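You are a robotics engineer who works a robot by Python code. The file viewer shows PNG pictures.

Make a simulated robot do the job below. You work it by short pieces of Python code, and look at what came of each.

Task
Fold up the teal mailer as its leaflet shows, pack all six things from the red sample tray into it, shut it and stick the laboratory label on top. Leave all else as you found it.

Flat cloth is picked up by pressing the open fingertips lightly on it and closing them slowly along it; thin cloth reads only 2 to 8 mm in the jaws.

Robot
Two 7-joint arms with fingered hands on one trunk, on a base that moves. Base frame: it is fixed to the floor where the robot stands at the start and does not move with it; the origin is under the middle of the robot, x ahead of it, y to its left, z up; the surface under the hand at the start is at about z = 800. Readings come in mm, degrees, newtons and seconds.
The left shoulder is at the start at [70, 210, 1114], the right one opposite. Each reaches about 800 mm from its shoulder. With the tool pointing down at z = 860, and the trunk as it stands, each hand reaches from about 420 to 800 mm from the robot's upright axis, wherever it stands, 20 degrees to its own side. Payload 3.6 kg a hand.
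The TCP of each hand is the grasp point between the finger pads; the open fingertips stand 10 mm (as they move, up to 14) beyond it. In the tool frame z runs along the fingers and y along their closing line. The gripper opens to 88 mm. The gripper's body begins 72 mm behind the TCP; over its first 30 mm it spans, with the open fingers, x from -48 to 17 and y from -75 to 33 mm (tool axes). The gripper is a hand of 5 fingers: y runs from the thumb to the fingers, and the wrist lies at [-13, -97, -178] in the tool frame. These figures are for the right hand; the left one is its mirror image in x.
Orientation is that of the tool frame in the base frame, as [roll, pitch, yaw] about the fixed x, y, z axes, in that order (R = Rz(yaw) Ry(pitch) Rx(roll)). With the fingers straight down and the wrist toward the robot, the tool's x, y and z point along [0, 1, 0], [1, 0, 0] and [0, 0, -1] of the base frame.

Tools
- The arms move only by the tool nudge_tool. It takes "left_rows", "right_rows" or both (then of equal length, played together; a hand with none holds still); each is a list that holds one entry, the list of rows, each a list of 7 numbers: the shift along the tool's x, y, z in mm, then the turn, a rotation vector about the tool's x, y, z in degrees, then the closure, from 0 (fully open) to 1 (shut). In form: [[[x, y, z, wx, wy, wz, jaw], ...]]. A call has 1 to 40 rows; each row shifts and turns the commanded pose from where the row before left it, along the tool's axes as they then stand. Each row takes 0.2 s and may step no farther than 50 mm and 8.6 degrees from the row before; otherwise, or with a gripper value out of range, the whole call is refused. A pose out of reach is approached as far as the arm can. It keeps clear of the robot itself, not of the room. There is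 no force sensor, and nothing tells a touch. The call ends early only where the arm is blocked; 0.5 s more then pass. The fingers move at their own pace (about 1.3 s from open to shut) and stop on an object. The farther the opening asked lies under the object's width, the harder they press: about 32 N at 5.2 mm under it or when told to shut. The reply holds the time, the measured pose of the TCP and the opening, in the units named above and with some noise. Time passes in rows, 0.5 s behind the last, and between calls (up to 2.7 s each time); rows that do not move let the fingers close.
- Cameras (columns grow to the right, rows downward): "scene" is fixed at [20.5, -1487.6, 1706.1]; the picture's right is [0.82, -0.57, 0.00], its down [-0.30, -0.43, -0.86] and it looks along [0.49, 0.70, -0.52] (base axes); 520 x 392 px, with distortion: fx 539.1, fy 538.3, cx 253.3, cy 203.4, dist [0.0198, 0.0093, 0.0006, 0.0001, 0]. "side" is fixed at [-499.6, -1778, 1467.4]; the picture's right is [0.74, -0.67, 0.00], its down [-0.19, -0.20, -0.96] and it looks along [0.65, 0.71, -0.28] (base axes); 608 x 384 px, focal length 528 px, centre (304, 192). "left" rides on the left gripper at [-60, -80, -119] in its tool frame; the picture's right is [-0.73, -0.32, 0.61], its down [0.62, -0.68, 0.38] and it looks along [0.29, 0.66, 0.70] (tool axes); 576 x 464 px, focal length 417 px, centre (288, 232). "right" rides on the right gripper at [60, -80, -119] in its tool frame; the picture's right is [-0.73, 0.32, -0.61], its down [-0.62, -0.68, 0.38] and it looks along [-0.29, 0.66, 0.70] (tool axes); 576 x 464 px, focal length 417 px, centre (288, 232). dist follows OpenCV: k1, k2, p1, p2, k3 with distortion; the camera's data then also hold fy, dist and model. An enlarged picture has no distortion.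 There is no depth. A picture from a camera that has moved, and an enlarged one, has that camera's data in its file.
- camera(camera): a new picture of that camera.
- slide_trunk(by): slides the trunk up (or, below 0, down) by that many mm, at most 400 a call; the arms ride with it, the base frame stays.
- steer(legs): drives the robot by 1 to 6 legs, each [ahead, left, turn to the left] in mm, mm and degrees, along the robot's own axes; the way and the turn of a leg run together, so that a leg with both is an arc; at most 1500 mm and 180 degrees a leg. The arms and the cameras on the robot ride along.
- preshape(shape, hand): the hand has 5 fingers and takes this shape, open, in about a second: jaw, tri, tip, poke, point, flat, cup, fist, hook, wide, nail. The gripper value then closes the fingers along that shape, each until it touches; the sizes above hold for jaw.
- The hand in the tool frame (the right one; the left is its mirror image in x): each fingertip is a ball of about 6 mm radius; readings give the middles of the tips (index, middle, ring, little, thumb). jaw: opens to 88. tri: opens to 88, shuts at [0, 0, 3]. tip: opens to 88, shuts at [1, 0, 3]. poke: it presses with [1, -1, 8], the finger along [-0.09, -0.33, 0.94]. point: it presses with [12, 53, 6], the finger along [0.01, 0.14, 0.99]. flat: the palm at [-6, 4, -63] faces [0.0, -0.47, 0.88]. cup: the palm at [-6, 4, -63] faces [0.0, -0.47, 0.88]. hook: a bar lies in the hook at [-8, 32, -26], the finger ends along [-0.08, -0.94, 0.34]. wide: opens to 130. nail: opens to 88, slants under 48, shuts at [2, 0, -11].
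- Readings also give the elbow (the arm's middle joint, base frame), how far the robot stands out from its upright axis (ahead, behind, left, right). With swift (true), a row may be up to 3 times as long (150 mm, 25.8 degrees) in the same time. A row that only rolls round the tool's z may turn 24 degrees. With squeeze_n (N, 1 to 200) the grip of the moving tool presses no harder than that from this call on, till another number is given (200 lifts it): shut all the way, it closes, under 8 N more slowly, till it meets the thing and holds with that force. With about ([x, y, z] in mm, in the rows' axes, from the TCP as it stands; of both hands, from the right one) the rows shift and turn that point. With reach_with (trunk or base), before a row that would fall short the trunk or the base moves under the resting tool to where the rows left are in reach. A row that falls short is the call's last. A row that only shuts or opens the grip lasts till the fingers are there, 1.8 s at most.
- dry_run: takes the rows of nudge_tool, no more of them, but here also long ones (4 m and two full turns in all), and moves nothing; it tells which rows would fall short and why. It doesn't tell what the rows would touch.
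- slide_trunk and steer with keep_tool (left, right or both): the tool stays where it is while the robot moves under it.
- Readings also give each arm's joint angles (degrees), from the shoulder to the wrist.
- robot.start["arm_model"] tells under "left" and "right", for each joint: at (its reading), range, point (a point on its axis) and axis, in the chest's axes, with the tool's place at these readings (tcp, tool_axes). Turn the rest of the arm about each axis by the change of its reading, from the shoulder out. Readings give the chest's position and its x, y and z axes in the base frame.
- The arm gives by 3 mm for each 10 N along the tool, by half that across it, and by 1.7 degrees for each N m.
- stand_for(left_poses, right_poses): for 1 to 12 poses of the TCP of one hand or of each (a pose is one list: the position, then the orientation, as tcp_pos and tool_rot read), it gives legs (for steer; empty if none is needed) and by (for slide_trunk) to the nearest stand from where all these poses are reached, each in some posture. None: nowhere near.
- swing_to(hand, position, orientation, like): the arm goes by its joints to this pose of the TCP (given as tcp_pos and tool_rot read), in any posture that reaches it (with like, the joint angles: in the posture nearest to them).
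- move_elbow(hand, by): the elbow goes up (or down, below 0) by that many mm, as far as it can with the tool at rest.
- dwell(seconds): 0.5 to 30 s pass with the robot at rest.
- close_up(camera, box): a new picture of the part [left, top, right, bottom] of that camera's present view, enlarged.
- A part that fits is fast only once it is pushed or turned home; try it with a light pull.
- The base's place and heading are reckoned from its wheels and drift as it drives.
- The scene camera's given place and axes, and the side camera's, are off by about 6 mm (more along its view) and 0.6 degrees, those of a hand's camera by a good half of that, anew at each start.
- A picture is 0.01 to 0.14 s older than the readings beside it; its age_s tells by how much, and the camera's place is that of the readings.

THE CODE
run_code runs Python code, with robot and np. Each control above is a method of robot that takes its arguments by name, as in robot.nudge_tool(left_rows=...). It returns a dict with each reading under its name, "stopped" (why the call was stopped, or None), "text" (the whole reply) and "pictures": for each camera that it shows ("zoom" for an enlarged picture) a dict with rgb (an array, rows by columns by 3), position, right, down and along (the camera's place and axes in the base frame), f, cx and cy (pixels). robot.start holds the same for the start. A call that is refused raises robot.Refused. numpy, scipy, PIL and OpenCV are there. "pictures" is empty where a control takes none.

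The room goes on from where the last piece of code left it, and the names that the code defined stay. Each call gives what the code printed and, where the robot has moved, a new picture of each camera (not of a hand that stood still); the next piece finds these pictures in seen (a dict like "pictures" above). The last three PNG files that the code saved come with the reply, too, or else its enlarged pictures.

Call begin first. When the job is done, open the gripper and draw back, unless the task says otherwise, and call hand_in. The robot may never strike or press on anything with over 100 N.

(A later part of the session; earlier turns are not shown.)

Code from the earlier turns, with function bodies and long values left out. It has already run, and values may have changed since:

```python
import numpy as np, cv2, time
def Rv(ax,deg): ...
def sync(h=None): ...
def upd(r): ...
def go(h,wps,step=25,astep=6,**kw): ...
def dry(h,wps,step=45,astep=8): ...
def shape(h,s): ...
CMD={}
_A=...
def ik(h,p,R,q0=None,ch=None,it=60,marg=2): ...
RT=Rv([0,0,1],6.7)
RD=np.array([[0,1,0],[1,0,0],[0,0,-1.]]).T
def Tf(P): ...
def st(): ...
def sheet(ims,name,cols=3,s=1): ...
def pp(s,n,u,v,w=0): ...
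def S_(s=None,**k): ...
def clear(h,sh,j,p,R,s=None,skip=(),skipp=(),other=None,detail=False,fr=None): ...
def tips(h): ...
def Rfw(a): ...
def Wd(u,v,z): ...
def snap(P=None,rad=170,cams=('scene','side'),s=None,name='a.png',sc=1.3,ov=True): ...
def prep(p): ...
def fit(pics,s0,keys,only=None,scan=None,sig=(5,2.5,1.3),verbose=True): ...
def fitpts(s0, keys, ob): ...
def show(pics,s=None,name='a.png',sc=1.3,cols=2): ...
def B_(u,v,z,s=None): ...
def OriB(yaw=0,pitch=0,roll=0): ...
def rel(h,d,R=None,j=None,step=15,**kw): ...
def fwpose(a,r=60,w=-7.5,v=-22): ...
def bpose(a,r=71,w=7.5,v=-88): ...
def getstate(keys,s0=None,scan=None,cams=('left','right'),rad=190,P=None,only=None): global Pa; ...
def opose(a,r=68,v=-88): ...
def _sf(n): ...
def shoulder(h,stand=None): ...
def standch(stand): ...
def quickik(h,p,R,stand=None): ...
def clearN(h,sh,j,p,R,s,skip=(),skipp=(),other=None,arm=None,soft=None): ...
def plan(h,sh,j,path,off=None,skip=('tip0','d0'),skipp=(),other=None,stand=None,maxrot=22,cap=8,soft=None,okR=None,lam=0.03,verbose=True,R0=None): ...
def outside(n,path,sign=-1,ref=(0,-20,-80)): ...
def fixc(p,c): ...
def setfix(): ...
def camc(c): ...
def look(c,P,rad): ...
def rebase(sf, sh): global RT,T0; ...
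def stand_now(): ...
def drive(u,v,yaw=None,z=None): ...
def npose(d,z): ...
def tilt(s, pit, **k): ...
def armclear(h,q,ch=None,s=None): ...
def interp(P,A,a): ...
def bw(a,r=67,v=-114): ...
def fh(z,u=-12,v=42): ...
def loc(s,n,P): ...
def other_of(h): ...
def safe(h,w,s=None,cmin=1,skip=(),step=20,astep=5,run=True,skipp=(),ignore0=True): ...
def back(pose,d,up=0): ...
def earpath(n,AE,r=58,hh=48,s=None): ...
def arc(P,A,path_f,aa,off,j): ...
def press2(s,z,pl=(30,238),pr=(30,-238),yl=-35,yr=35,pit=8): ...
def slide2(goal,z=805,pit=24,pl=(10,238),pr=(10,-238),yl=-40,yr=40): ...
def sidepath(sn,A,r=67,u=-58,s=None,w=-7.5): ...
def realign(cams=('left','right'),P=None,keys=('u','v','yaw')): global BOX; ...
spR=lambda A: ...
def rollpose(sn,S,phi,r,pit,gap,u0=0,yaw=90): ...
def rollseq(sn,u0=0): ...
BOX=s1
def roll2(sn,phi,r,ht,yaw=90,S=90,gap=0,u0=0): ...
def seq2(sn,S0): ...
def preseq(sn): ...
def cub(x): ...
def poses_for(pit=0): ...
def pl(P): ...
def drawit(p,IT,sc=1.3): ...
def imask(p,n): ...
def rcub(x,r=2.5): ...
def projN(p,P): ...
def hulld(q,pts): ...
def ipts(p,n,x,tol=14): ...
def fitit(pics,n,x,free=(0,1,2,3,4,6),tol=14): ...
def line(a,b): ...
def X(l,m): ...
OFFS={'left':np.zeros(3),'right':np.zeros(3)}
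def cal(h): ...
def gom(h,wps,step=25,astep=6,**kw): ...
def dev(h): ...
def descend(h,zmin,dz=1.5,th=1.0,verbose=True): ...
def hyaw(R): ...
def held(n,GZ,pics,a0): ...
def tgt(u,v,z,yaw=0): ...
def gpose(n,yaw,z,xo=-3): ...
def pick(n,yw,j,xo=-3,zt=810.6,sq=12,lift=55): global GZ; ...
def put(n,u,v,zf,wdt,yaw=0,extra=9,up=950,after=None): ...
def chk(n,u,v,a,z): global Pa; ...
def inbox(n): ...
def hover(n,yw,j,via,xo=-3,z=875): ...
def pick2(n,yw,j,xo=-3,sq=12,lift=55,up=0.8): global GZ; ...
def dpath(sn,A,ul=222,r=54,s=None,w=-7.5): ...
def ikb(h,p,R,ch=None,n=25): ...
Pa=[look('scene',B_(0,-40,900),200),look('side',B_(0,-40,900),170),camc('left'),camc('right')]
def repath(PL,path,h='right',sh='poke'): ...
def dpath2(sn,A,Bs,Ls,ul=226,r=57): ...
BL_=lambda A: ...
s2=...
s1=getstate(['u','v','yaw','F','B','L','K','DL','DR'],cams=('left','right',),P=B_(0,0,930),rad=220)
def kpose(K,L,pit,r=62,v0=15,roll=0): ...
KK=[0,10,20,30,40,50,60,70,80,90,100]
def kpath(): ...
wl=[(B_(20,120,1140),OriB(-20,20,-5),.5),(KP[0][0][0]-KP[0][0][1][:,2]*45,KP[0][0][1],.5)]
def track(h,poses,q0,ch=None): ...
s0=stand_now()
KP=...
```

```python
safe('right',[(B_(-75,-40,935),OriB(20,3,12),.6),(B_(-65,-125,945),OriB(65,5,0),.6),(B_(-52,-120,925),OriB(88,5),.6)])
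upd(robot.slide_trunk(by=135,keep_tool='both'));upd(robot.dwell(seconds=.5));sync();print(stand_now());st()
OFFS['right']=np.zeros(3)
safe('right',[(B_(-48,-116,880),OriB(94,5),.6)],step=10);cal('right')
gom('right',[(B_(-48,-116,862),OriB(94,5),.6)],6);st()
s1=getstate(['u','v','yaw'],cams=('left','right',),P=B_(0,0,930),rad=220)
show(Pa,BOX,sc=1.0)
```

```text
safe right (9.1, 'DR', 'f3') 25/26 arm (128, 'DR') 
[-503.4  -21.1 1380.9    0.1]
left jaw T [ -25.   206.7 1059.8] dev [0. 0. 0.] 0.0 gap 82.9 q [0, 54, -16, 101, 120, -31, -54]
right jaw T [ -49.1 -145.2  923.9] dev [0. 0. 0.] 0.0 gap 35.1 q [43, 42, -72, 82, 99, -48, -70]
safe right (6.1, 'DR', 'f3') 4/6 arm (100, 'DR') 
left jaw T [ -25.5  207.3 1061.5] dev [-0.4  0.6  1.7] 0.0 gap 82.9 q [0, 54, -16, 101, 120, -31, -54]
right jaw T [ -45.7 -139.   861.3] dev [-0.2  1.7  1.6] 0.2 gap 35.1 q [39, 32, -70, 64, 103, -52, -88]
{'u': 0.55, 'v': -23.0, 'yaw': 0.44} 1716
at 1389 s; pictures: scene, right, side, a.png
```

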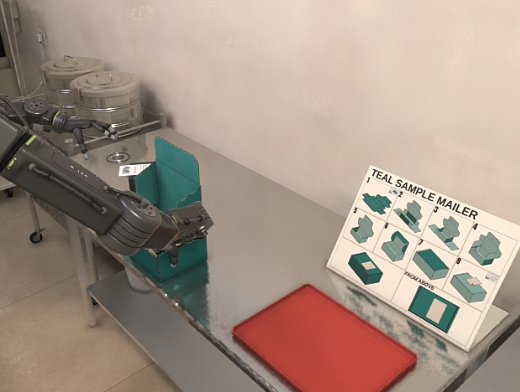

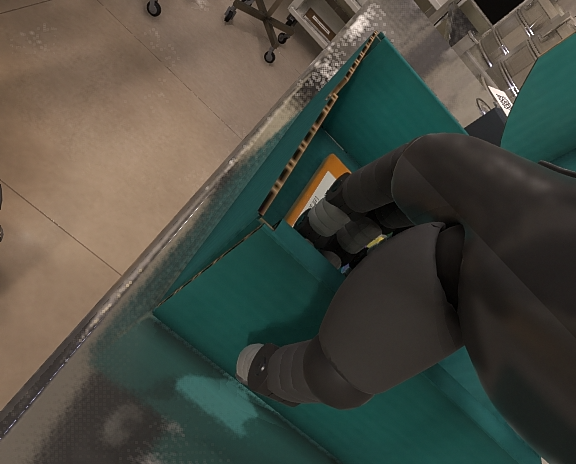

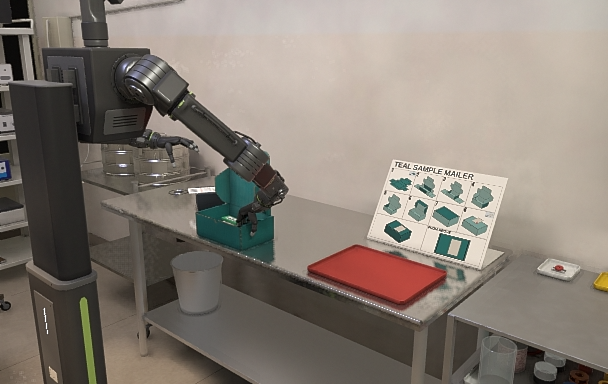

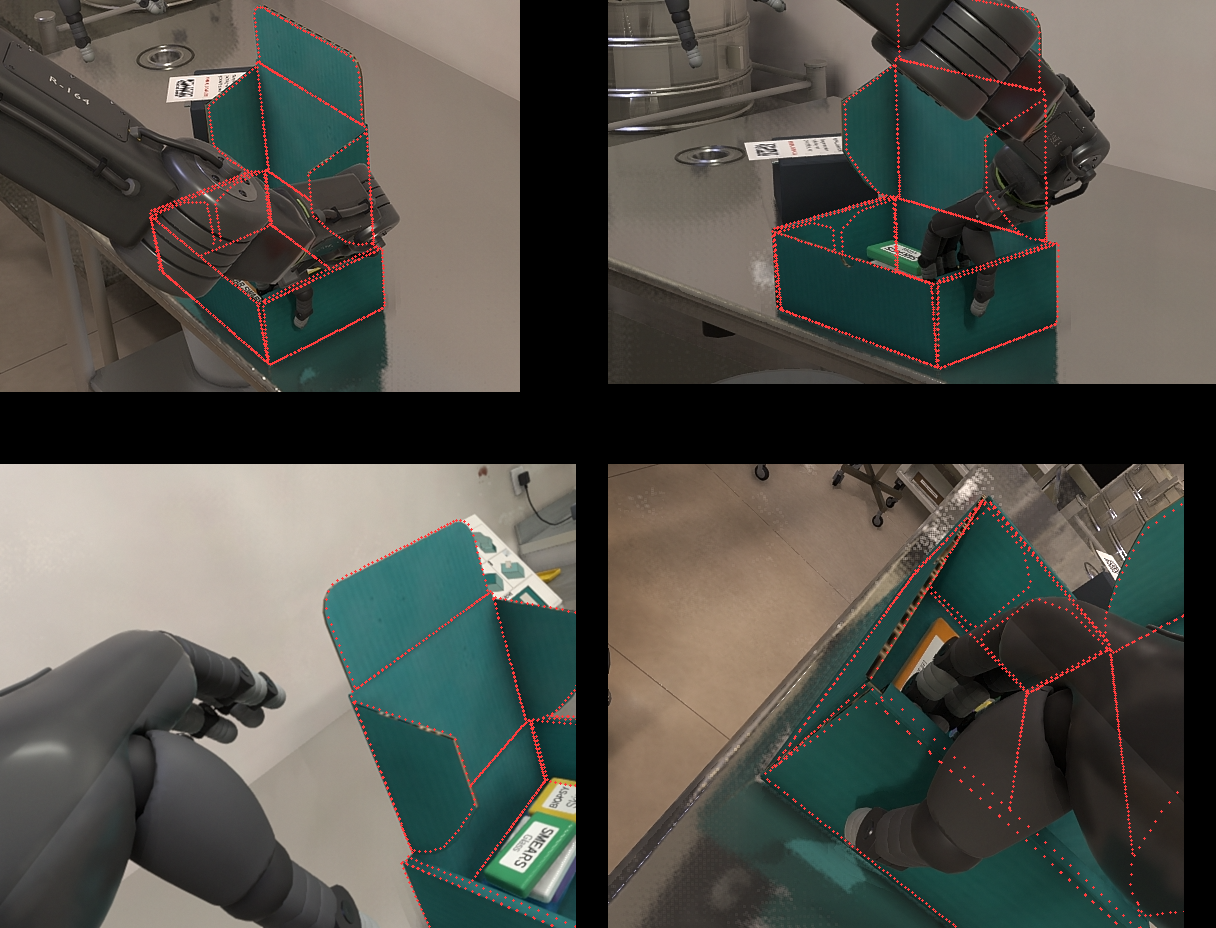

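```python
go('right',[(None,None,.8)]);go('right',[(None,None,1.0)],squeeze_n=22);upd(robot.dwell(seconds=.5))
go('right',[(CMD['right'][0]-[0,0,2],None,None)],1.5);st()
s1=getstate(['u','v','yaw','B','L'],cams=('left','right',),P=B_(0,0,930),rad=220);BOX.update(s1)
def kpath(v0=30): return [kpose(K,np.interp(K,[0,100],[BOX['L'],-3]),np.interp(K,[0,20,40,60,80,100],[15,34,50,62,71,78]),v0=v0) for K in KK]
KP=kpath();oth=other_of('left')
print([clear('left','jaw',.9,x[0],x[1],s,other=oth,detail=True,skipp=('K','L'))[0] for x,s in KP[::2]])
wl=[(B_(10,140,1150),OriB(-20,25,-5),.5),(KP[0][0][0]+[0,0,50],KP[0][0][1],.5)]
print(dry('left',wl+[x for x,s in KP])[:330])
show(Pa,BOX,sc=1.0)
```

```text
left jaw T [ -24.5  206.7 1061.6] dev [ 0.5 -0.1  1.8] 0.0 gap 82.9 q [0, 54, -17, 101, 120, -31, -54]
right jaw T [ -45.8 -139.2  860.8] dev [-0.3  1.5  3.1] 0.3 gap 5.2 q [39, 31, -70, 63, 103, -52, -89]
{'u': 0.7, 'v': -24.59, 'yaw': 0.2, 'B': 90.13, 'L': -0.25} 1777
[(82.2, 'DL', 'tip2'), (82.1, 'DL', 'tip2'), (80.0, 'DL', 'tip2'), (71.5, 'DL', 'tip3'), (57.1, 'DL', 'tip3'), (41.4, 'DL', 'tip3')]
every row is in reach
left fingertips at the last pose, as now bent (base frame): [[541.0, -268.0, 1074.0], [541.0, -254.0, 1075.0], [536.0, -240.0, 1076.0], [519.0, -229.0, 1074.0], [519.0, -265.0, 978.0]]
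at 1393 s; pictures: scene, right, side, a.png
```

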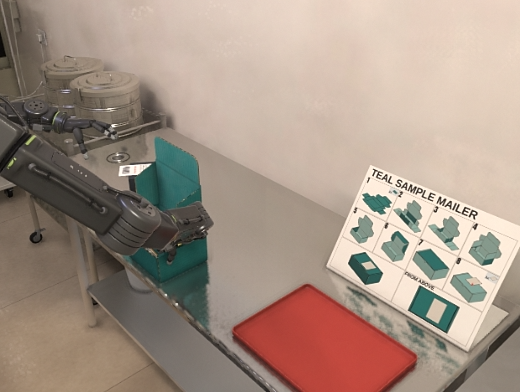

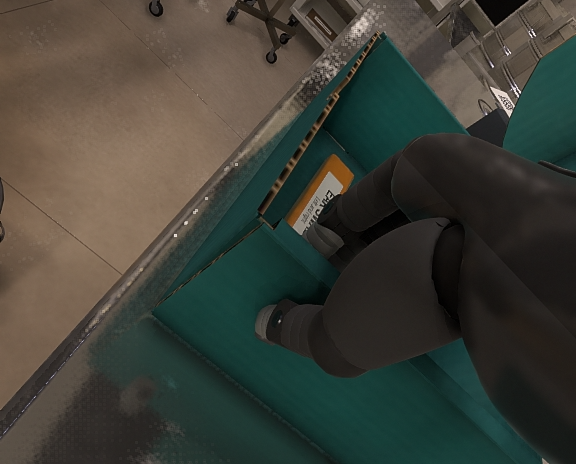

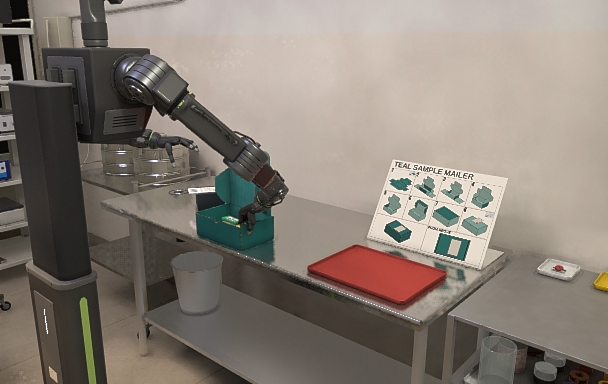

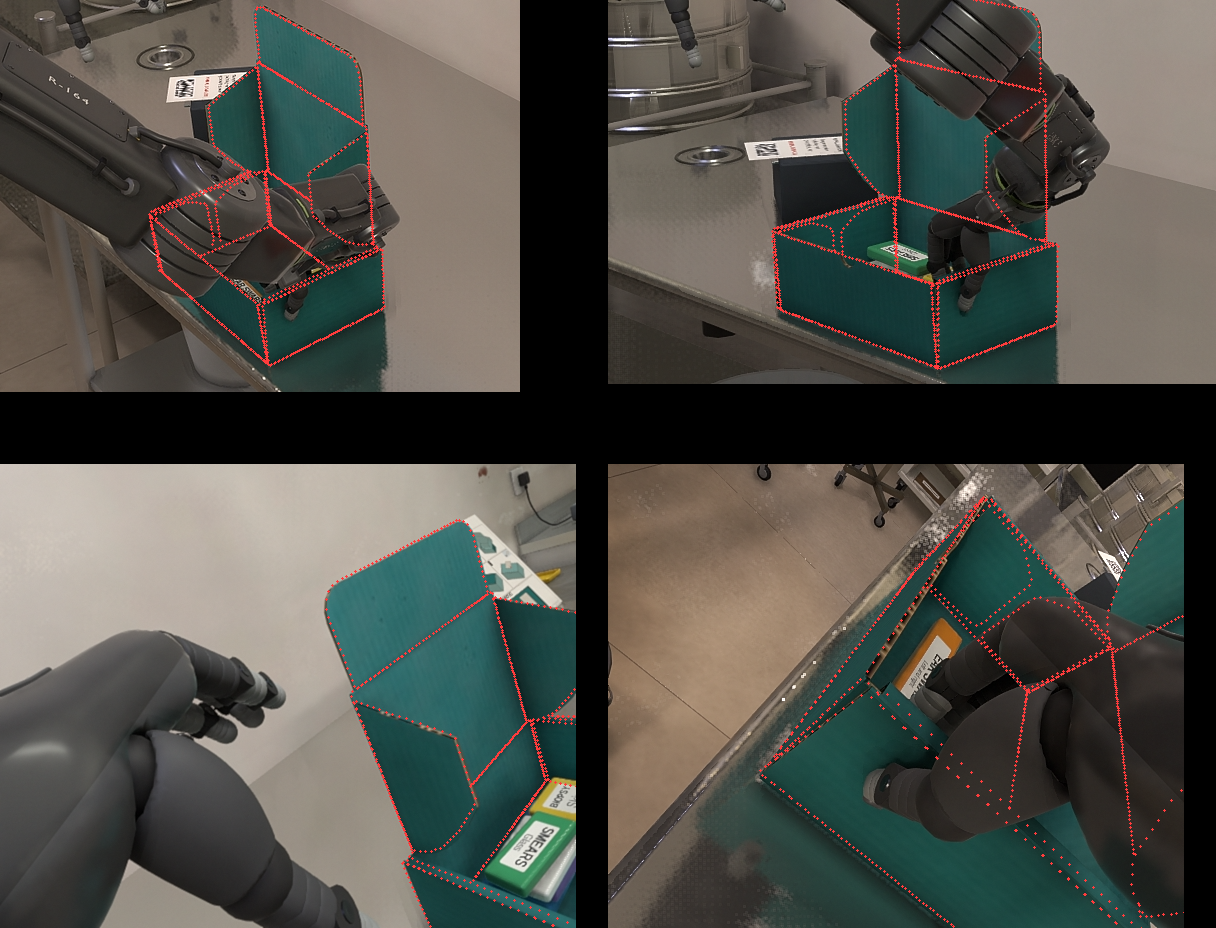

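```python
safe('left',wl);cal('left')
p,R,_=KP[0][0]
gom('left',[(p,R,.5)],8);print(dev('left').round(1));cal('left');gom('left',[(p,R,.7)])
Pb=[look('scene',p,90),look('side',p,80),camc('left')]
print([loc(BOX,'K',t).round(1).tolist() for t in tips('left')])
go('left',[(None,None,1.0)],squeeze_n=20);upd(robot.dwell(seconds=.5));st()
Pc=[look('scene',p,90),look('side',p,80),camc('left')]
sheet([x['rgb'] for x in Pb+Pc],'a.png',3)
```

```text
safe left (29.4, 'K', 'tip4') 33/34 arm (189, 'K') 
[0.5 1.5 1.4]
[[372.1, 23.7, -18.4], [372.8, 36.3, -20.1], [376.3, 50.9, -18.4], [387.2, 63.6, -18.5], [365.9, 28.8, 14.8]]
left jaw T [  77.5    4.1 1095.2] dev [ 0.  -1.1 -0.3] 0.7 gap 0.3 q [69, 25, -90, 99, 18, -75, 84]
right jaw T [ -46.4 -141.1  860.3] dev [-1.  -0.4  2.6] 0.3 gap 4.2 q [39, 31, -70, 63, 103, -52, -89]
at 1404 s; pictures: scene, left, side, a.png
```

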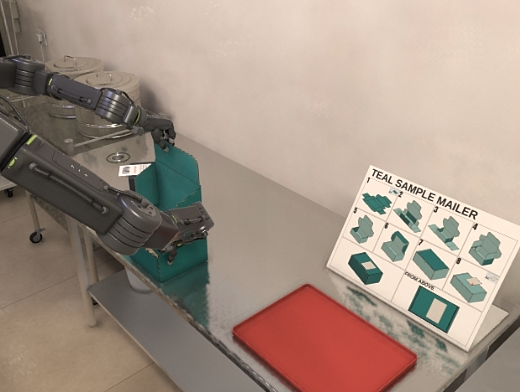

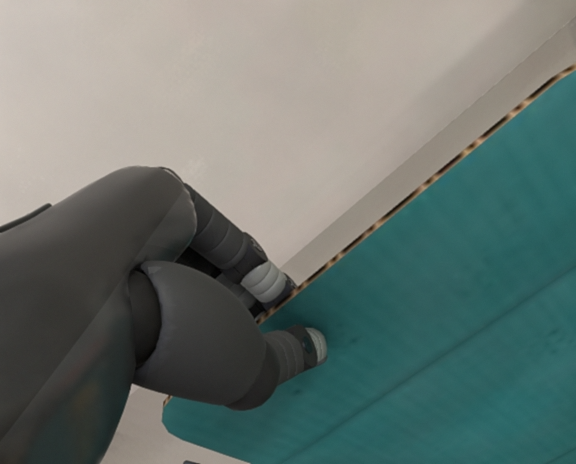

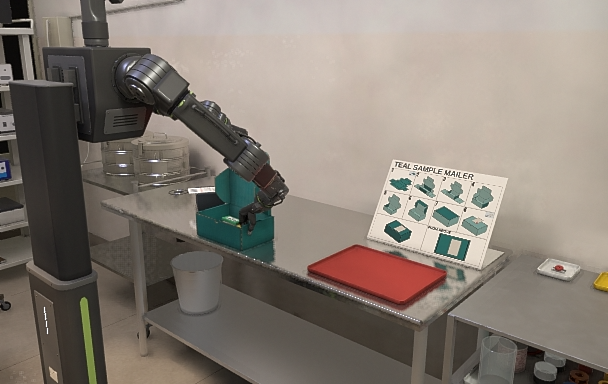

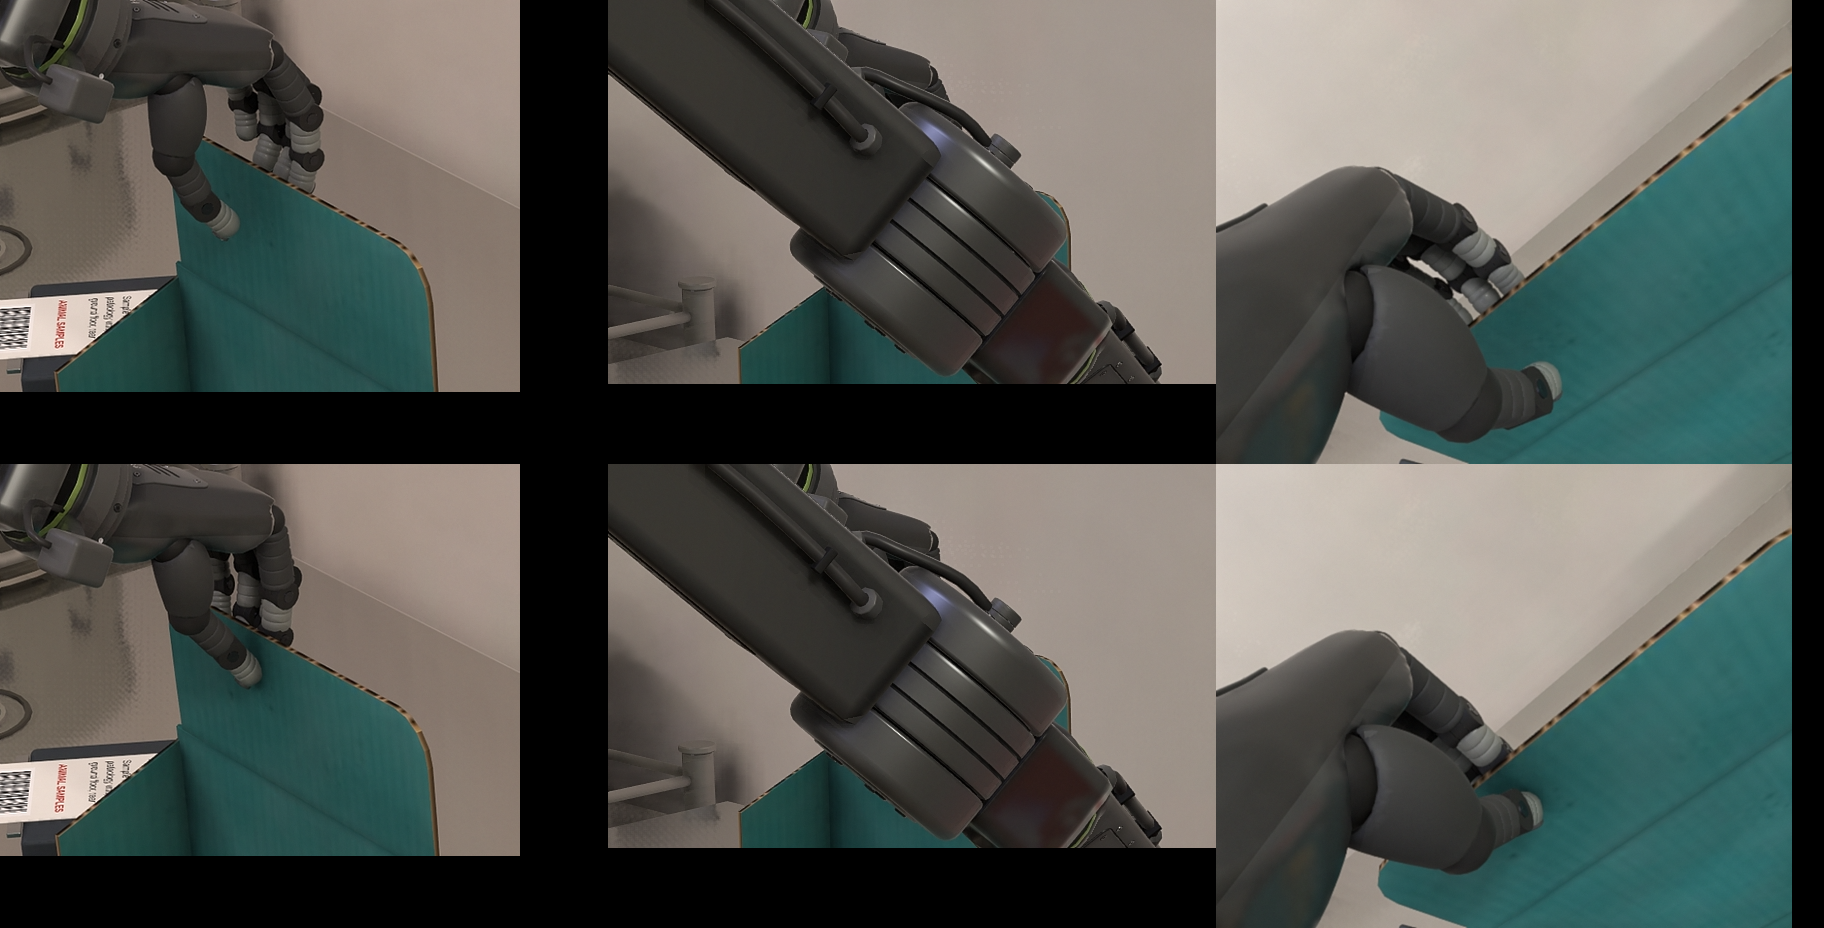

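```python
print(dry('left',[x for x,s in KP[1:]])[:200])
gom('left',[x for x,s in KP[1:5]],3,3);st()
s1=getstate(['B','L','K'],S_(BOX,K=40),scan={'L':range(-14,20,2),'K':range(0,60,2)},cams=('left',),P=B_(40,0,990),rad=170)
print([loc(s1,'K',t).round(1).tolist() for t in tips('left')[[0,1,4]]]);show(Pa,s1,sc=1.0,cols=3)
```

```text
every row is in reach
left fingertips at the last pose, as now bent (base frame): [[533.0, -266.0, 1030.0], [530.0, -254.0, 1030.0], [528.0, -241.0, 1030.0], [516.0, -230.0, 1035.0], [529.0, -264.0, 1
left jaw T [  38.8    4.9 1084.5] dev [-2.6 -0.2  2.7] 0.7 gap 0.3 q [45, 26, -87, 104, -41, -79, 95]
right jaw T [ -46.6 -140.7  860.5] dev [-1.1 -0.   2.8] 0.2 gap 4.5 q [39, 31, -70, 63, 103, -52, -89]
{'B': 88.43, 'L': 5.91, 'K': 25.92} 596
[[368.1, 22.3, -5.4], [367.8, 38.7, -5.8], [364.9, 29.3, 4.1]]
at 1407 s; pictures: scene, left, side, a.png
```

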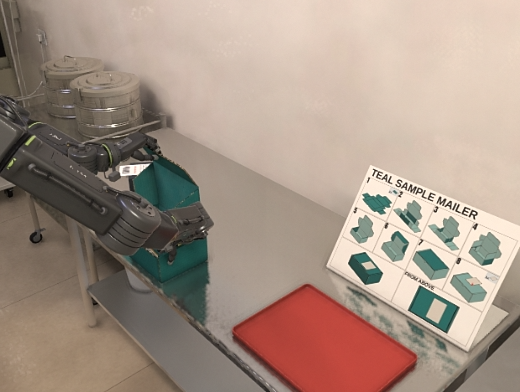

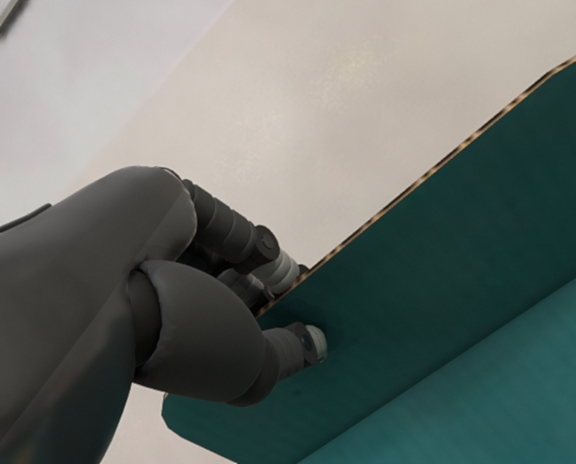

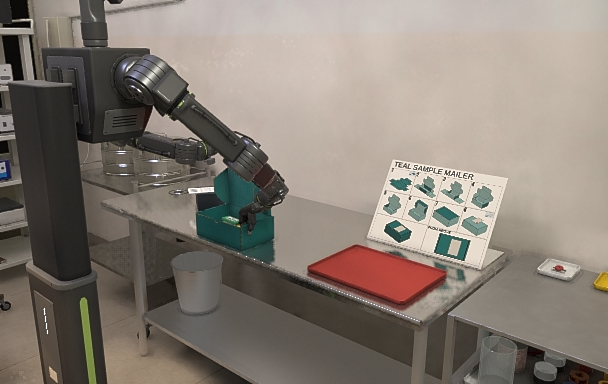

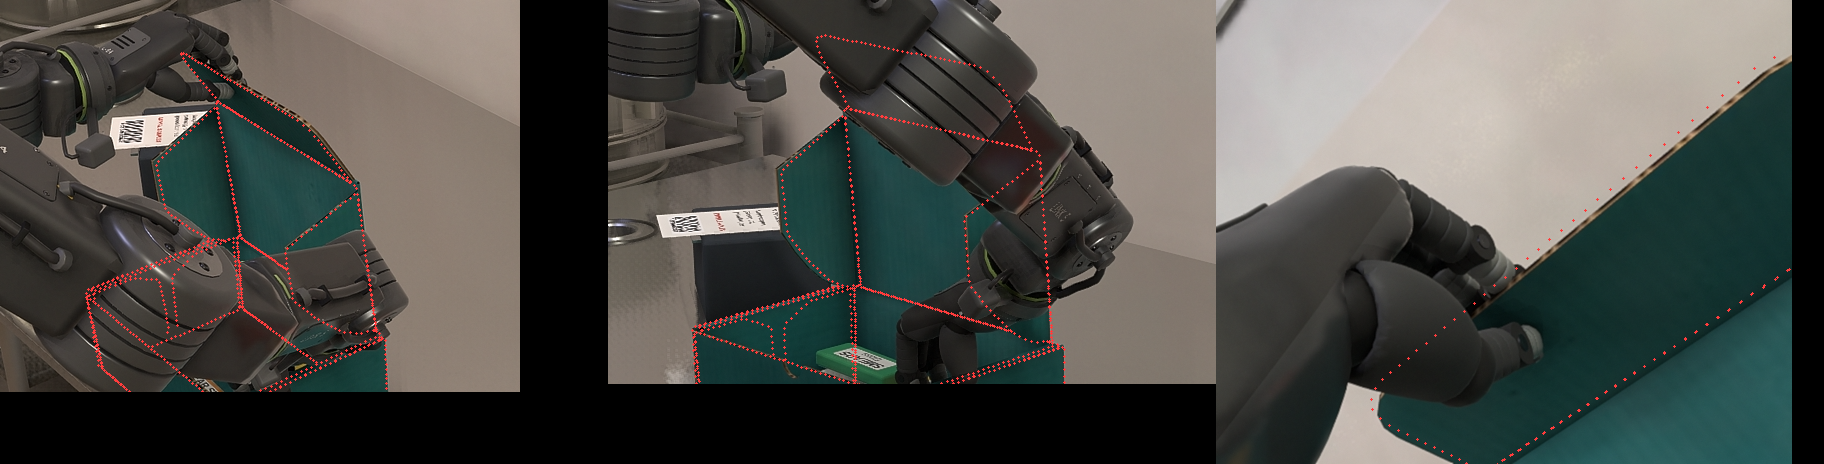

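```python
gom('left',[x for x,s in KP[5:8]],3,3);st()
s1=getstate(['B','L','K'],S_(BOX,K=65),scan={'L':range(-14,20,2),'K':range(40,80,2)},cams=('left',),P=B_(40,0,990),rad=170)
show(Pa,s1,'b.png',sc=1.0,cols=3)
assert s1['K']>50
print(dry('left',[x for x,s in KP[8:]])[:200])
gom('left',[x for x,s in KP[8:]],3,3);st()
s1=getstate(['B','L','K'],S_(s1,K=95),scan={'L':range(-14,20,2),'K':range(70,110,2)},cams=('left',),P=B_(40,0,990),rad=170)
print([loc(s1,'K',t).round(1).tolist() for t in tips('left')[[0,1,4]]]);show(Pa,s1,sc=1.0,cols=3)
```

```text
left jaw T [  23.8    4.8 1058. ] dev [-1.1 -0.3  1.3] 0.8 gap 0.3 q [24, 21, -73, 92, -79, -69, 105]
right jaw T [ -46.5 -140.7  860.5] dev [-1.  -0.   2.8] 0.3 gap 4.0 q [39, 31, -70, 63, 103, -52, -89]
{'B': 90.03, 'L': -0.78, 'K': 68.45} 654
every row is in reach
left fingertips at the last pose, as now bent (base frame): [[534.0, -269.0, 1031.0], [532.0, -255.0, 1031.0], [527.0, -240.0, 1031.0], [515.0, -231.0, 1034.0], [530.0, -264.0, 1
left jaw T [  21.5    5.1 1027.5] dev [-1.5  0.1  1.9] 0.8 gap 0.3 q [17, 12, -64, 72, -106, -70, 125]
right jaw T [ -46.5 -141.   859.5] dev [-1.  -0.3  1.8] 0.3 gap 3.9 q [39, 31, -70, 63, 103, -52, -89]
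{'B': 90.38, 'L': -2.92, 'K': 102.68} 621
[[368.7, 24.8, -8.2], [365.5, 38.2, -8.7], [372.1, 29.2, 2.1]]
at 1413 s; pictures: scene, left, side, b.png, a.png
```

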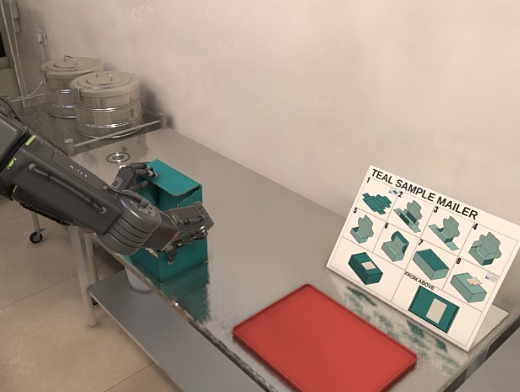

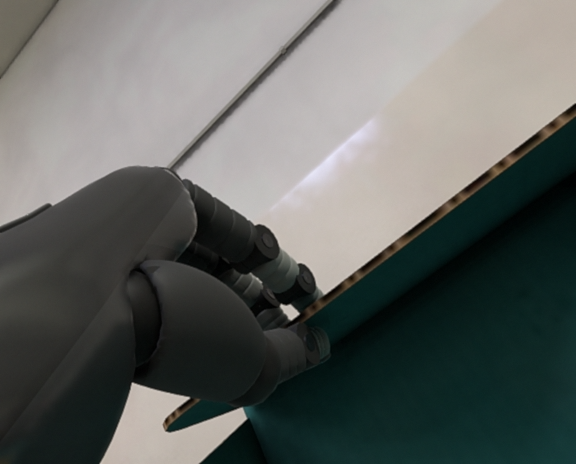

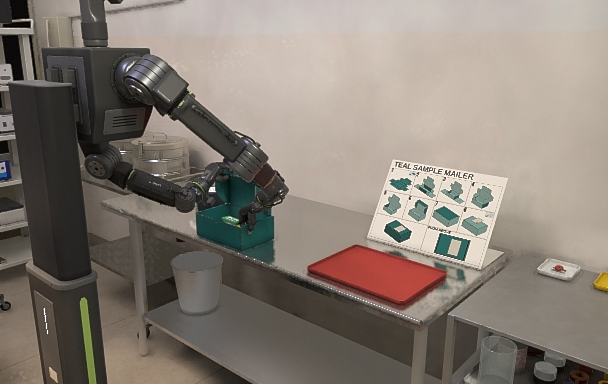

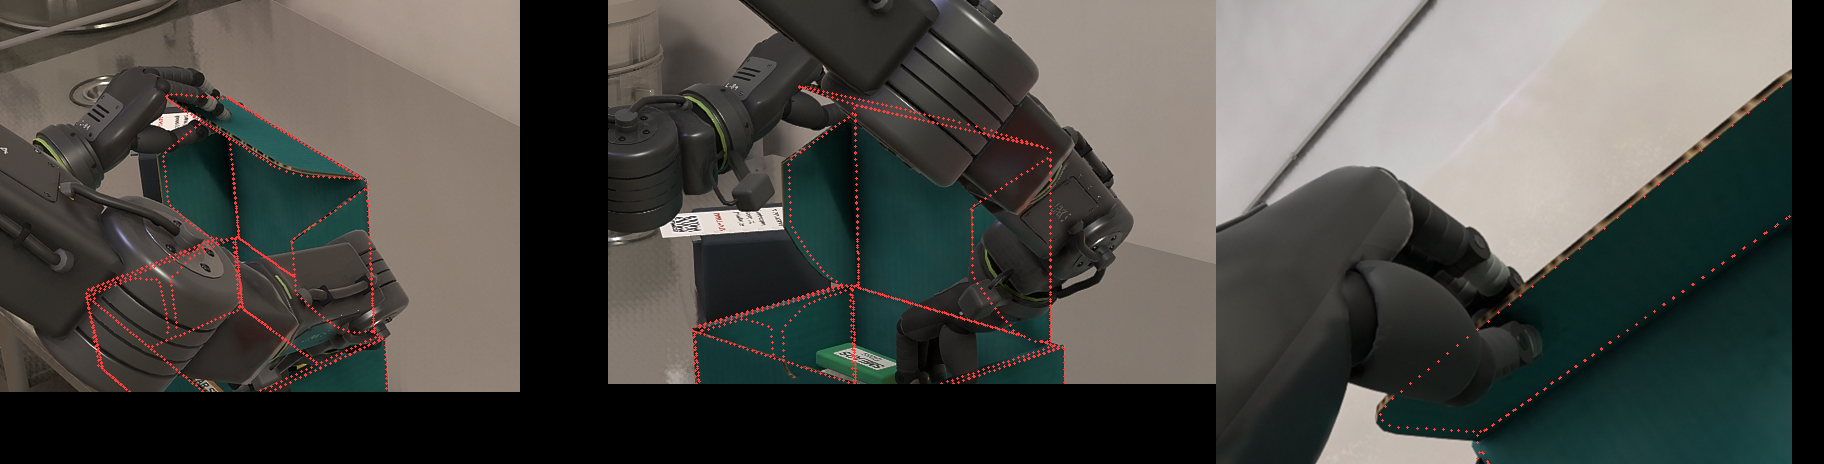

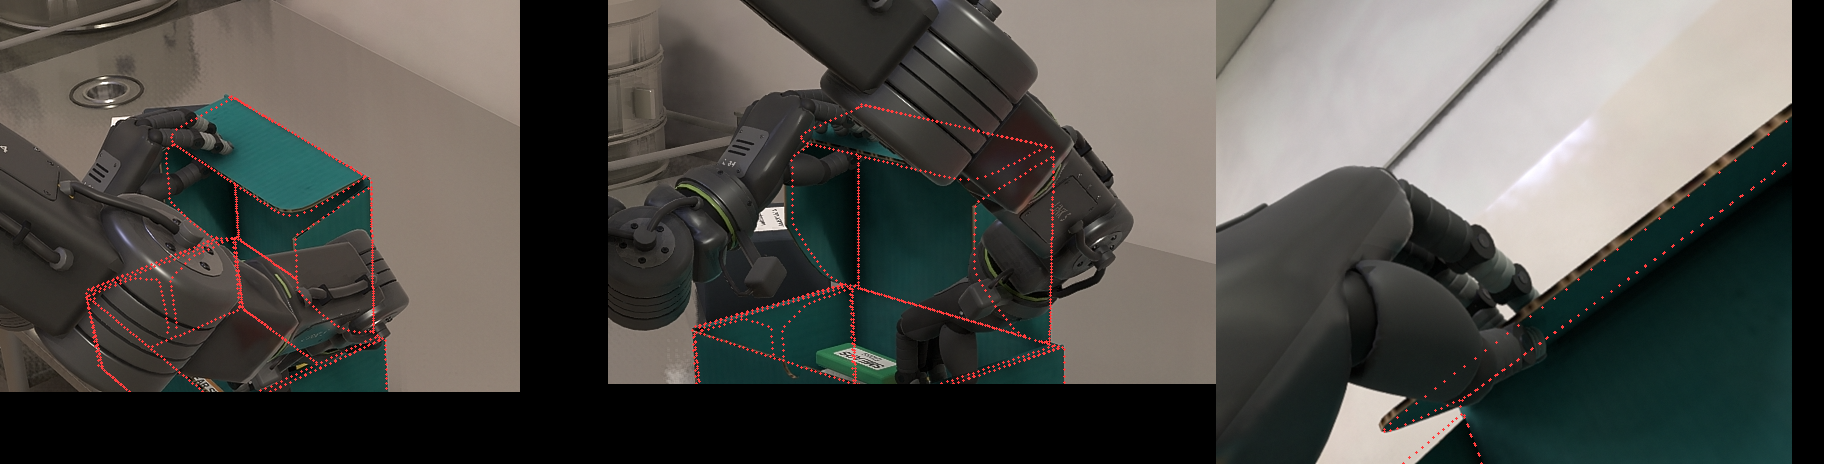

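```python
gom('left',[x for x,s in KP[9:6:-1]],3,3)
go('left',[(None,None,.45)]);upd(robot.dwell(seconds=.5))
p,R=CMD['left'];go('left',[(p-R[:,2]*60,None,None)],10)
safe('left',[(B_(-70,170,1080),OriB(-35,35,-15),0)],s=S_(K=70));st()
s1=getstate(['u','v','yaw','B','L','K','DL','DR','F'],S_(BOX,K=68),scan={'K':range(50,90,2)},cams=('left','right'),P=B_(20,0,950),rad=200);BOX.update(s1)
show(Pa,s1,sc=1.2)
```

```text
safe left (43.5, 'K', 'tip4') 0/19 arm (200, 'F') 
left jaw T [ -67.7  145.4 1080. ] dev [2.2 0.2 0. ] 0.3 gap 82.3 q [11, 71, -48, 124, -31, -9, 102]
right jaw T [ -44.8 -140.3  860.2] dev [0.6 0.4 2.5] 0.1 gap 3.9 q [39, 31, -70, 63, 103, -52, -89]
{'u': 4.16, 'v': -27.16, 'yaw': -1.99, 'B': 90.66, 'L': -0.48, 'K': 65.93, 'DL': 93.36, 'DR': 95.43, 'F': 88.68} 1664
at 1423 s; pictures: scene, left, side, a.png
```

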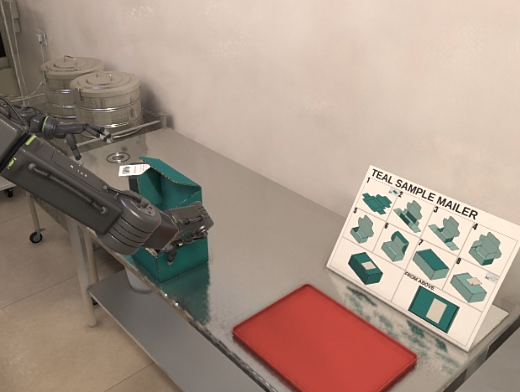

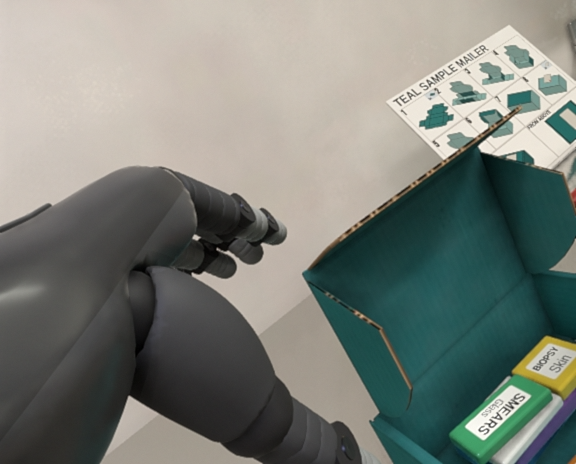

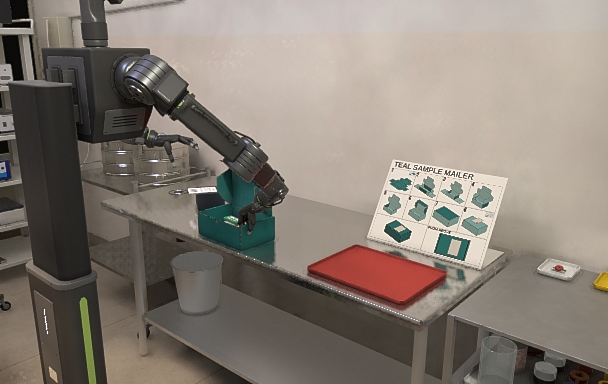

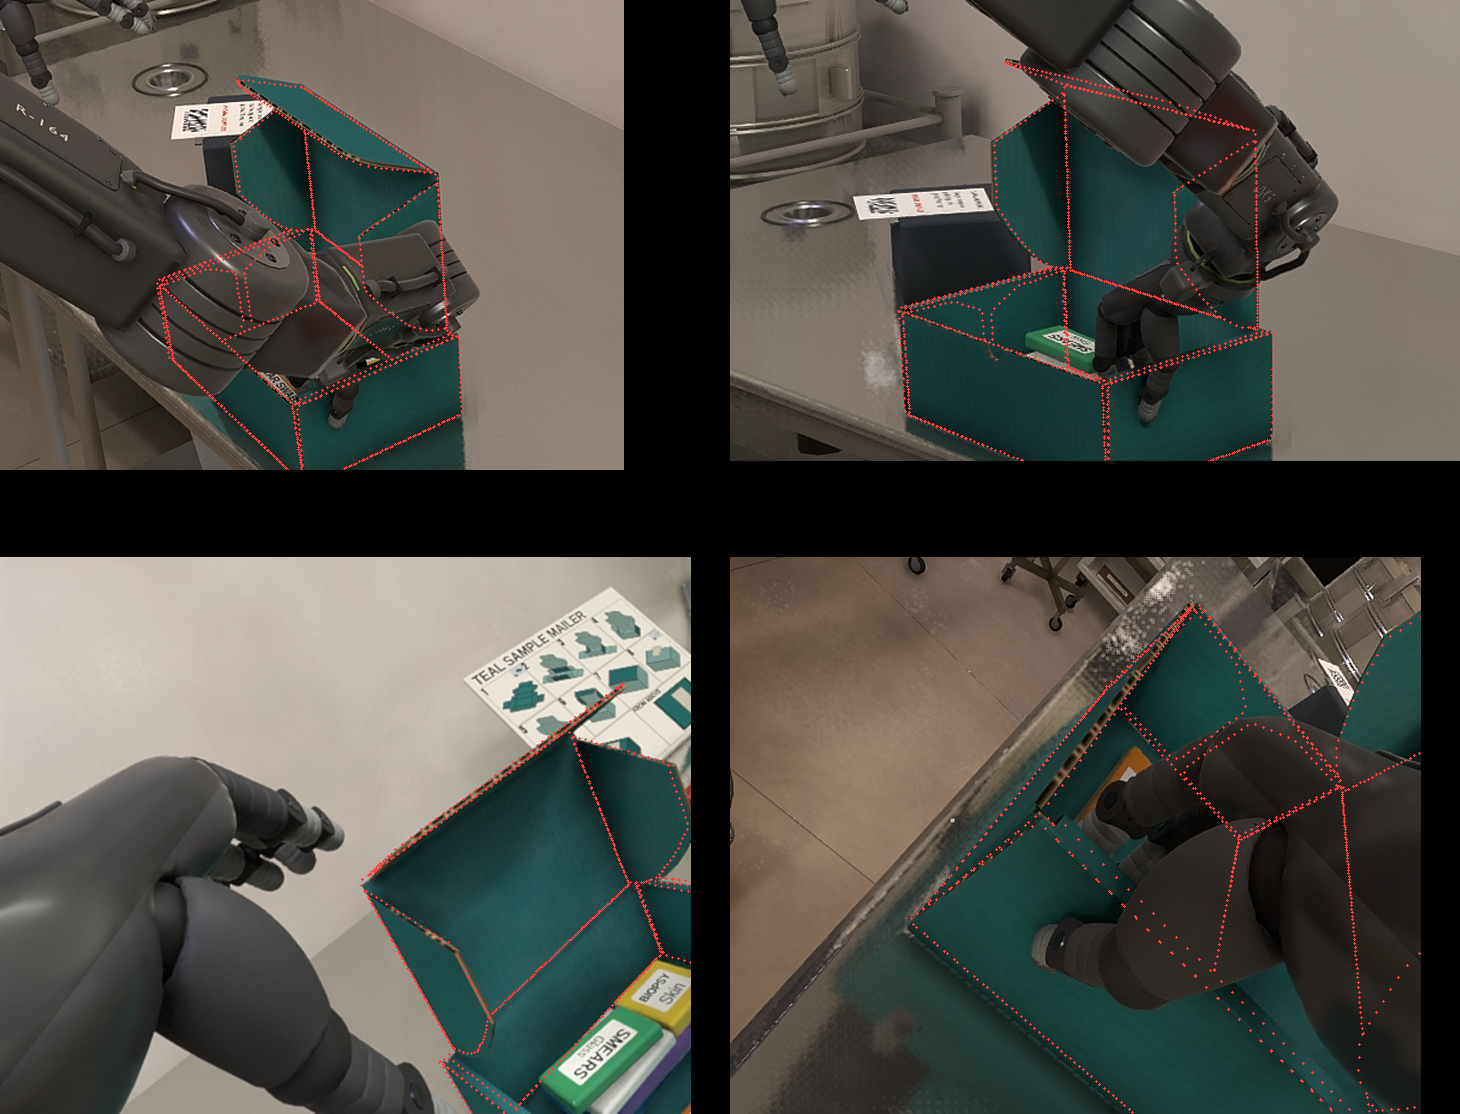

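```python
go('right',[(CMD['right'][0]+[0,0,2],None,None)]);go('right',[(None,None,.6)]);upd(robot.dwell(seconds=.5))
go('right',[(CMD['right'][0]+[0,0,20]+Wd(-6,0,0),None,None),(CMD['right'][0]+[0,0,55]+Wd(-16,-5,0),None,None)],8)
safe('right',[(B_(-60,-230,990),OriB(60,12),0)])
def cpose(th,K,pit,j,r=40,v0=0,gap=0,roll=0):
    s=S_(K=K,L=180-BOX['B']-th);R=RT@Rv([0,0,1],BOX['yaw'])@Rv([0,1,0],-pit)@Rv([1,0,0],roll)@RD
    return (pp(s,'K',310+r,v0,-7.5-gap)-R@np.array([0,-50+44*j,1.8]),R,j),s
def fgap(x,s): return loc(s,'L',x[0]+x[1]@np.array([-5,49.5-44*x[2],3]))
C1=[(90,68,22),(86,80,22),(78,82,22),(70,82,22),(60,82,22),(52,82,24),(45,82,27)]
C2=[(42,92,27),(39,102,27),(36,109,28),(31,109,32),(26,109,37),(21,109,42)]
for th,K,pit in C1+C2:
    x,s=cpose(th,K,pit,.42);print(th,K,np.round(Tf(x[0])),'finger',fgap(x,s).round(1),'tip',np.round((Tf(pp(s,'K',387,0))-[BOX['u'],0,0])[[0,2]]),clear('left','jaw',.4,x[0],x[1],s,detail=True,skip=('tip4','d4','tip0','tip1','d0','d1'))[0])
P=[cpose(*c,.42)[0] for c in C1+C2]
for stand in [(-430,-25,1290,0),(-430,-25,1340,0),(-400,-25,1340,0),(-450,-25,1270,0)]:
    ch=standch(stand);best=[]
    for k in (0,6,12):
      for m,q in ikb('left',*P[k][:2],ch=ch,n=5)[:3]:
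        a=track('left',P[k::-1],q,ch);b=track('left',P[k:],q,ch);best.append((min(a[0],b[0])-max(a[1],b[1]),a[2][-1].round().astype(int).tolist(),b[2][-1].round().astype(int).tolist()))
    best.sort(reverse=True);o=ikb('right',B_(88,0,866),OriB(90,0),ch,n=5)
    print(stand,best[0],'right',(round(o[0][0]),o[0][1].round().tolist()) if o else None)
```

```text
safe right (20.3, 'DR', 'f3') 0/17 arm (115, 'K') 
90 68 [  74.  -30. 1070.] finger [354.3  -5.  -24.2] tip [   5. 1063.] (8.5, 'K', 'f4')
86 80 [  59.  -29. 1059.] finger [342.5  -5.  -21.8] tip [ -11. 1042.] (11.9, 'K', 'f4')
78 82 [  37.  -28. 1049.] finger [332.7  -5.  -23.2] tip [ -32. 1026.] (13.6, 'K', 'f4')
70 82 [  17.  -28. 1038.] finger [324.  -5. -24.] tip [ -51. 1009.] (14.6, 'K', 'f4')
60 82 [  -6.  -27. 1020.] finger [313.1  -5.  -23.2] tip [-70. 986.] (15.4, 'K', 'f4')
52 82 [ -22.  -26. 1004.] finger [306.7  -5.  -21.8] tip [-83. 964.] (15.6, 'K', 'f4')
45 82 [-35. -26. 988.] finger [302.5  -5.  -20.5] tip [-91. 944.] (15.5, 'L', 'tip2')
42 92 [-35. -26. 975.] finger [292.6  -5.  -17.7] tip [-85. 926.] (12.8, 'L', 'tip2')
39 102 [-34. -26. 963.] finger [282.5  -5.  -16. ] tip [-75. 910.] (11.1, 'L', 'tip2')
36 109 [-33. -26. 953.] finger [275.6  -5.  -15.4] tip [-68. 899.] (10.6, 'L', 'tip2')
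31 109 [-38. -26. 942.] finger [274.6  -5.  -14.9] tip [-68. 886.] (10.2, 'L', 'tip2')
26 109 [-43. -26. 932.] finger [274.6  -5.  -14.9] tip [-68. 874.] (10.2, 'L', 'tip2')
21 109 [-46. -25. 921.] finger [274.6  -5.  -14.9] tip [-67. 861.] (10.2, 'L', 'tip2')
(-430, -25, 1290, 0) (3.8, [9, -19, -28, 119, -32, -77, 12], [-27, -2, -36, 113, -83, -32, 69]) right (42, [68.0, 19.0, -102.0, 65.0, 114.0, -39.0, -61.0])
(-430, -25, 1340, 0) (7.9, [8, -9, -32, 115, 150, 73, -156], [-21, 3, -40, 103, 90, 38, -95]) right (37, [61.0, 14.0, -98.0, 53.0, 115.0, -40.0, -70.0])
(-400, -25, 1340, 0) (7.9, [2, -10, -34, 120, 147, 73, -158], [-25, 5, -42, 105, 86, 40, -92]) right (42, [58.0, 20.0, -94.0, 65.0, 102.0, -39.0, -60.0])
(-450, -25, 1270, 0) (1.2, [14, -21, -26, 116, 149, 79, -169], [-16, 6, -44, 115, 108, 45, -115]) right (39, [71.0, 17.0, -102.0, 61.0, 118.0, -42.0, -63.0])
at 1431 s; pictures: scene, right, side
```

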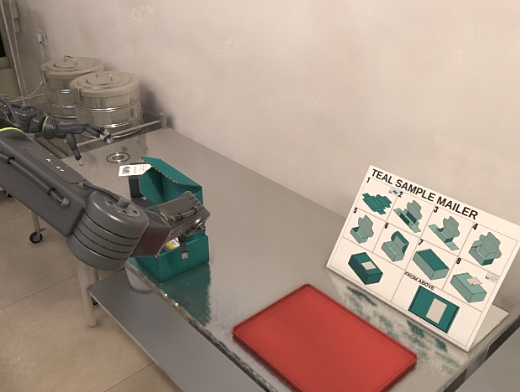

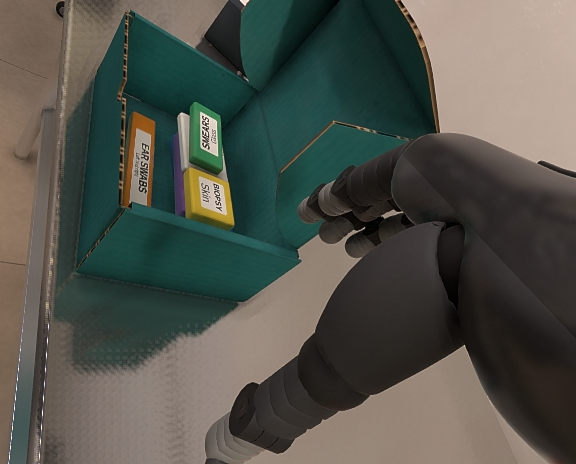

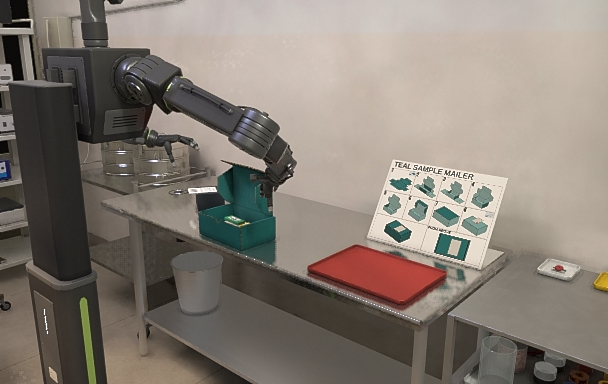

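```python
safe('left',[(B_(-10,190,1110),OriB(-30,30,-15),.5)])
safe('right',[(B_(10,-260,1000),OriB(75,12),0)])
s=stand_now();d=Rv([0,0,1],-s[3])@np.array([-435-s[0],-27-s[1],0]);print(d)
r=upd(robot.steer(legs=[[float(d[0]),float(d[1]),0]],keep_tool='both'))
upd(robot.slide_trunk(by=float(1345-stand_now()[2]),keep_tool='both'));upd(robot.dwell(seconds=.5));sync();print(stand_now());st()
realign()
s1=getstate(['u','v','yaw','F','B','L','K','DL','DR'],cams=('left','right',),P=B_(0,0,930),rad=220);BOX.update(s1)
show(Pa,BOX,sc=1.2)
C1=[(90,BOX['K'],30),(86,80,28),(78,82,27),(70,82,27),(60,82,27),(52,82,27),(45,82,26)]
C2=[(42,92,24),(39,102,23),(36,109,24),(31,109,29),(26,109,34),(21.5,109,38.5)]
for th,K,pit in C1+C2:
    x,s=cpose(th,K,pit,.5,roll=-6);print(th,K,np.round(Tf(x[0])),'finger',fgap(x,s).round(1),clear('left','jaw',.5,x[0],x[1],s,detail=True,skip=('tip4','d4','tip0','tip1','d0','d1'))[0])
P=[cpose(*c,.5,roll=-6)[0] for c in C1+C2]
wl=[(P[0][0]+[0,0,45]+Wd(0,50,0),P[0][1],.5),(P[0][0]+[0,0,14],P[0][1],.5)]
print(dry('left',wl+P)[:300])
```

```text
safe left (77.8, 'K', 'tip0') 2/10 arm (260, 'K') 
safe right (88.1, 'DR', 'tip0') 0/10 arm (256, 'K') 
[68.69 -5.52  0.  ]
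[-435.8  -27.6 1345.1    0.1]
left jaw T [   1.4  163.9 1110.3] dev [0. 0. 0.] 0.0 gap 43.5 q [44, 84, -73, 132, 0, -13, 88]
right jaw T [   4.  -288.  1000.2] dev [0. 0. 0.] 0.0 gap 86.2 q [33, 70, -56, 100, 118, -46, -72]
{'u': 6.82, 'v': -28.05, 'yaw': -2.82} 1187
{'u': 5.84, 'v': -28.79, 'yaw': -2.58} 893
drift -1.0 -0.7 0.24
{'u': 6.28, 'v': -28.26, 'yaw': -2.77, 'F': 90.28, 'B': 90.19, 'L': 0.2, 'K': 64.93, 'DL': 92.07, 'DR': 95.37} 2095
90 64.93 [  73.  -31. 1074.] finger [360.9  -5.1 -15.3] (4.6, 'K', 'f4')
86 80 [  57.  -31. 1061.] finger [346.3  -5.1 -12.9] (9.9, 'K', 'f4')
78 82 [  36.  -29. 1050.] finger [336.7  -5.1 -15.2] (12.1, 'K', 'f4')
70 82 [  15.  -29. 1039.] finger [329.1  -5.1 -16.6] (13.4, 'K', 'f4')
60 82 [  -8.  -27. 1021.] finger [319.4  -5.1 -16.8] (12.4, 'L', 'tip2')
52 82 [ -24.  -27. 1004.] finger [311.7  -5.1 -15.8] (9.1, 'K', 'tip2')
45 82 [-35. -26. 986.] finger [304.3  -5.1 -13.7] (6.9, 'L', 'tip2')
42 92 [-35. -26. 972.] finger [292.9  -5.1 -10.2] (3.4, 'L', 'tip2')
39 102 [-33. -26. 959.] finger [282.4  -5.1  -8. ] (1.2, 'L', 'tip2')
36 109 [-32. -26. 950.] finger [275.7  -5.1  -7.5] (0.6, 'L', 'tip2')
31 109 [-38. -26. 939.] finger [275.7  -5.1  -7.5] (0.6, 'L', 'tip2')
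26 109 [-42. -26. 929.] finger [275.7  -5.1  -7.5] (0.6, 'L', 'tip2')
21.5 109 [-45. -26. 919.] finger [275.7  -5.1  -7.5] (0.6, 'L', 'tip2')
every row is in reach
left fingertips at the last pose, as now bent (base frame): [[488.0, -309.0, 933.0], [487.0, -295.0, 933.0], [486.0, -281.0, 935.0], [481.0, -267.0, 942.0], [443.0, -307.0, 898.0]]
at 1438 s; pictures: scene, right, left, side, a.png
```

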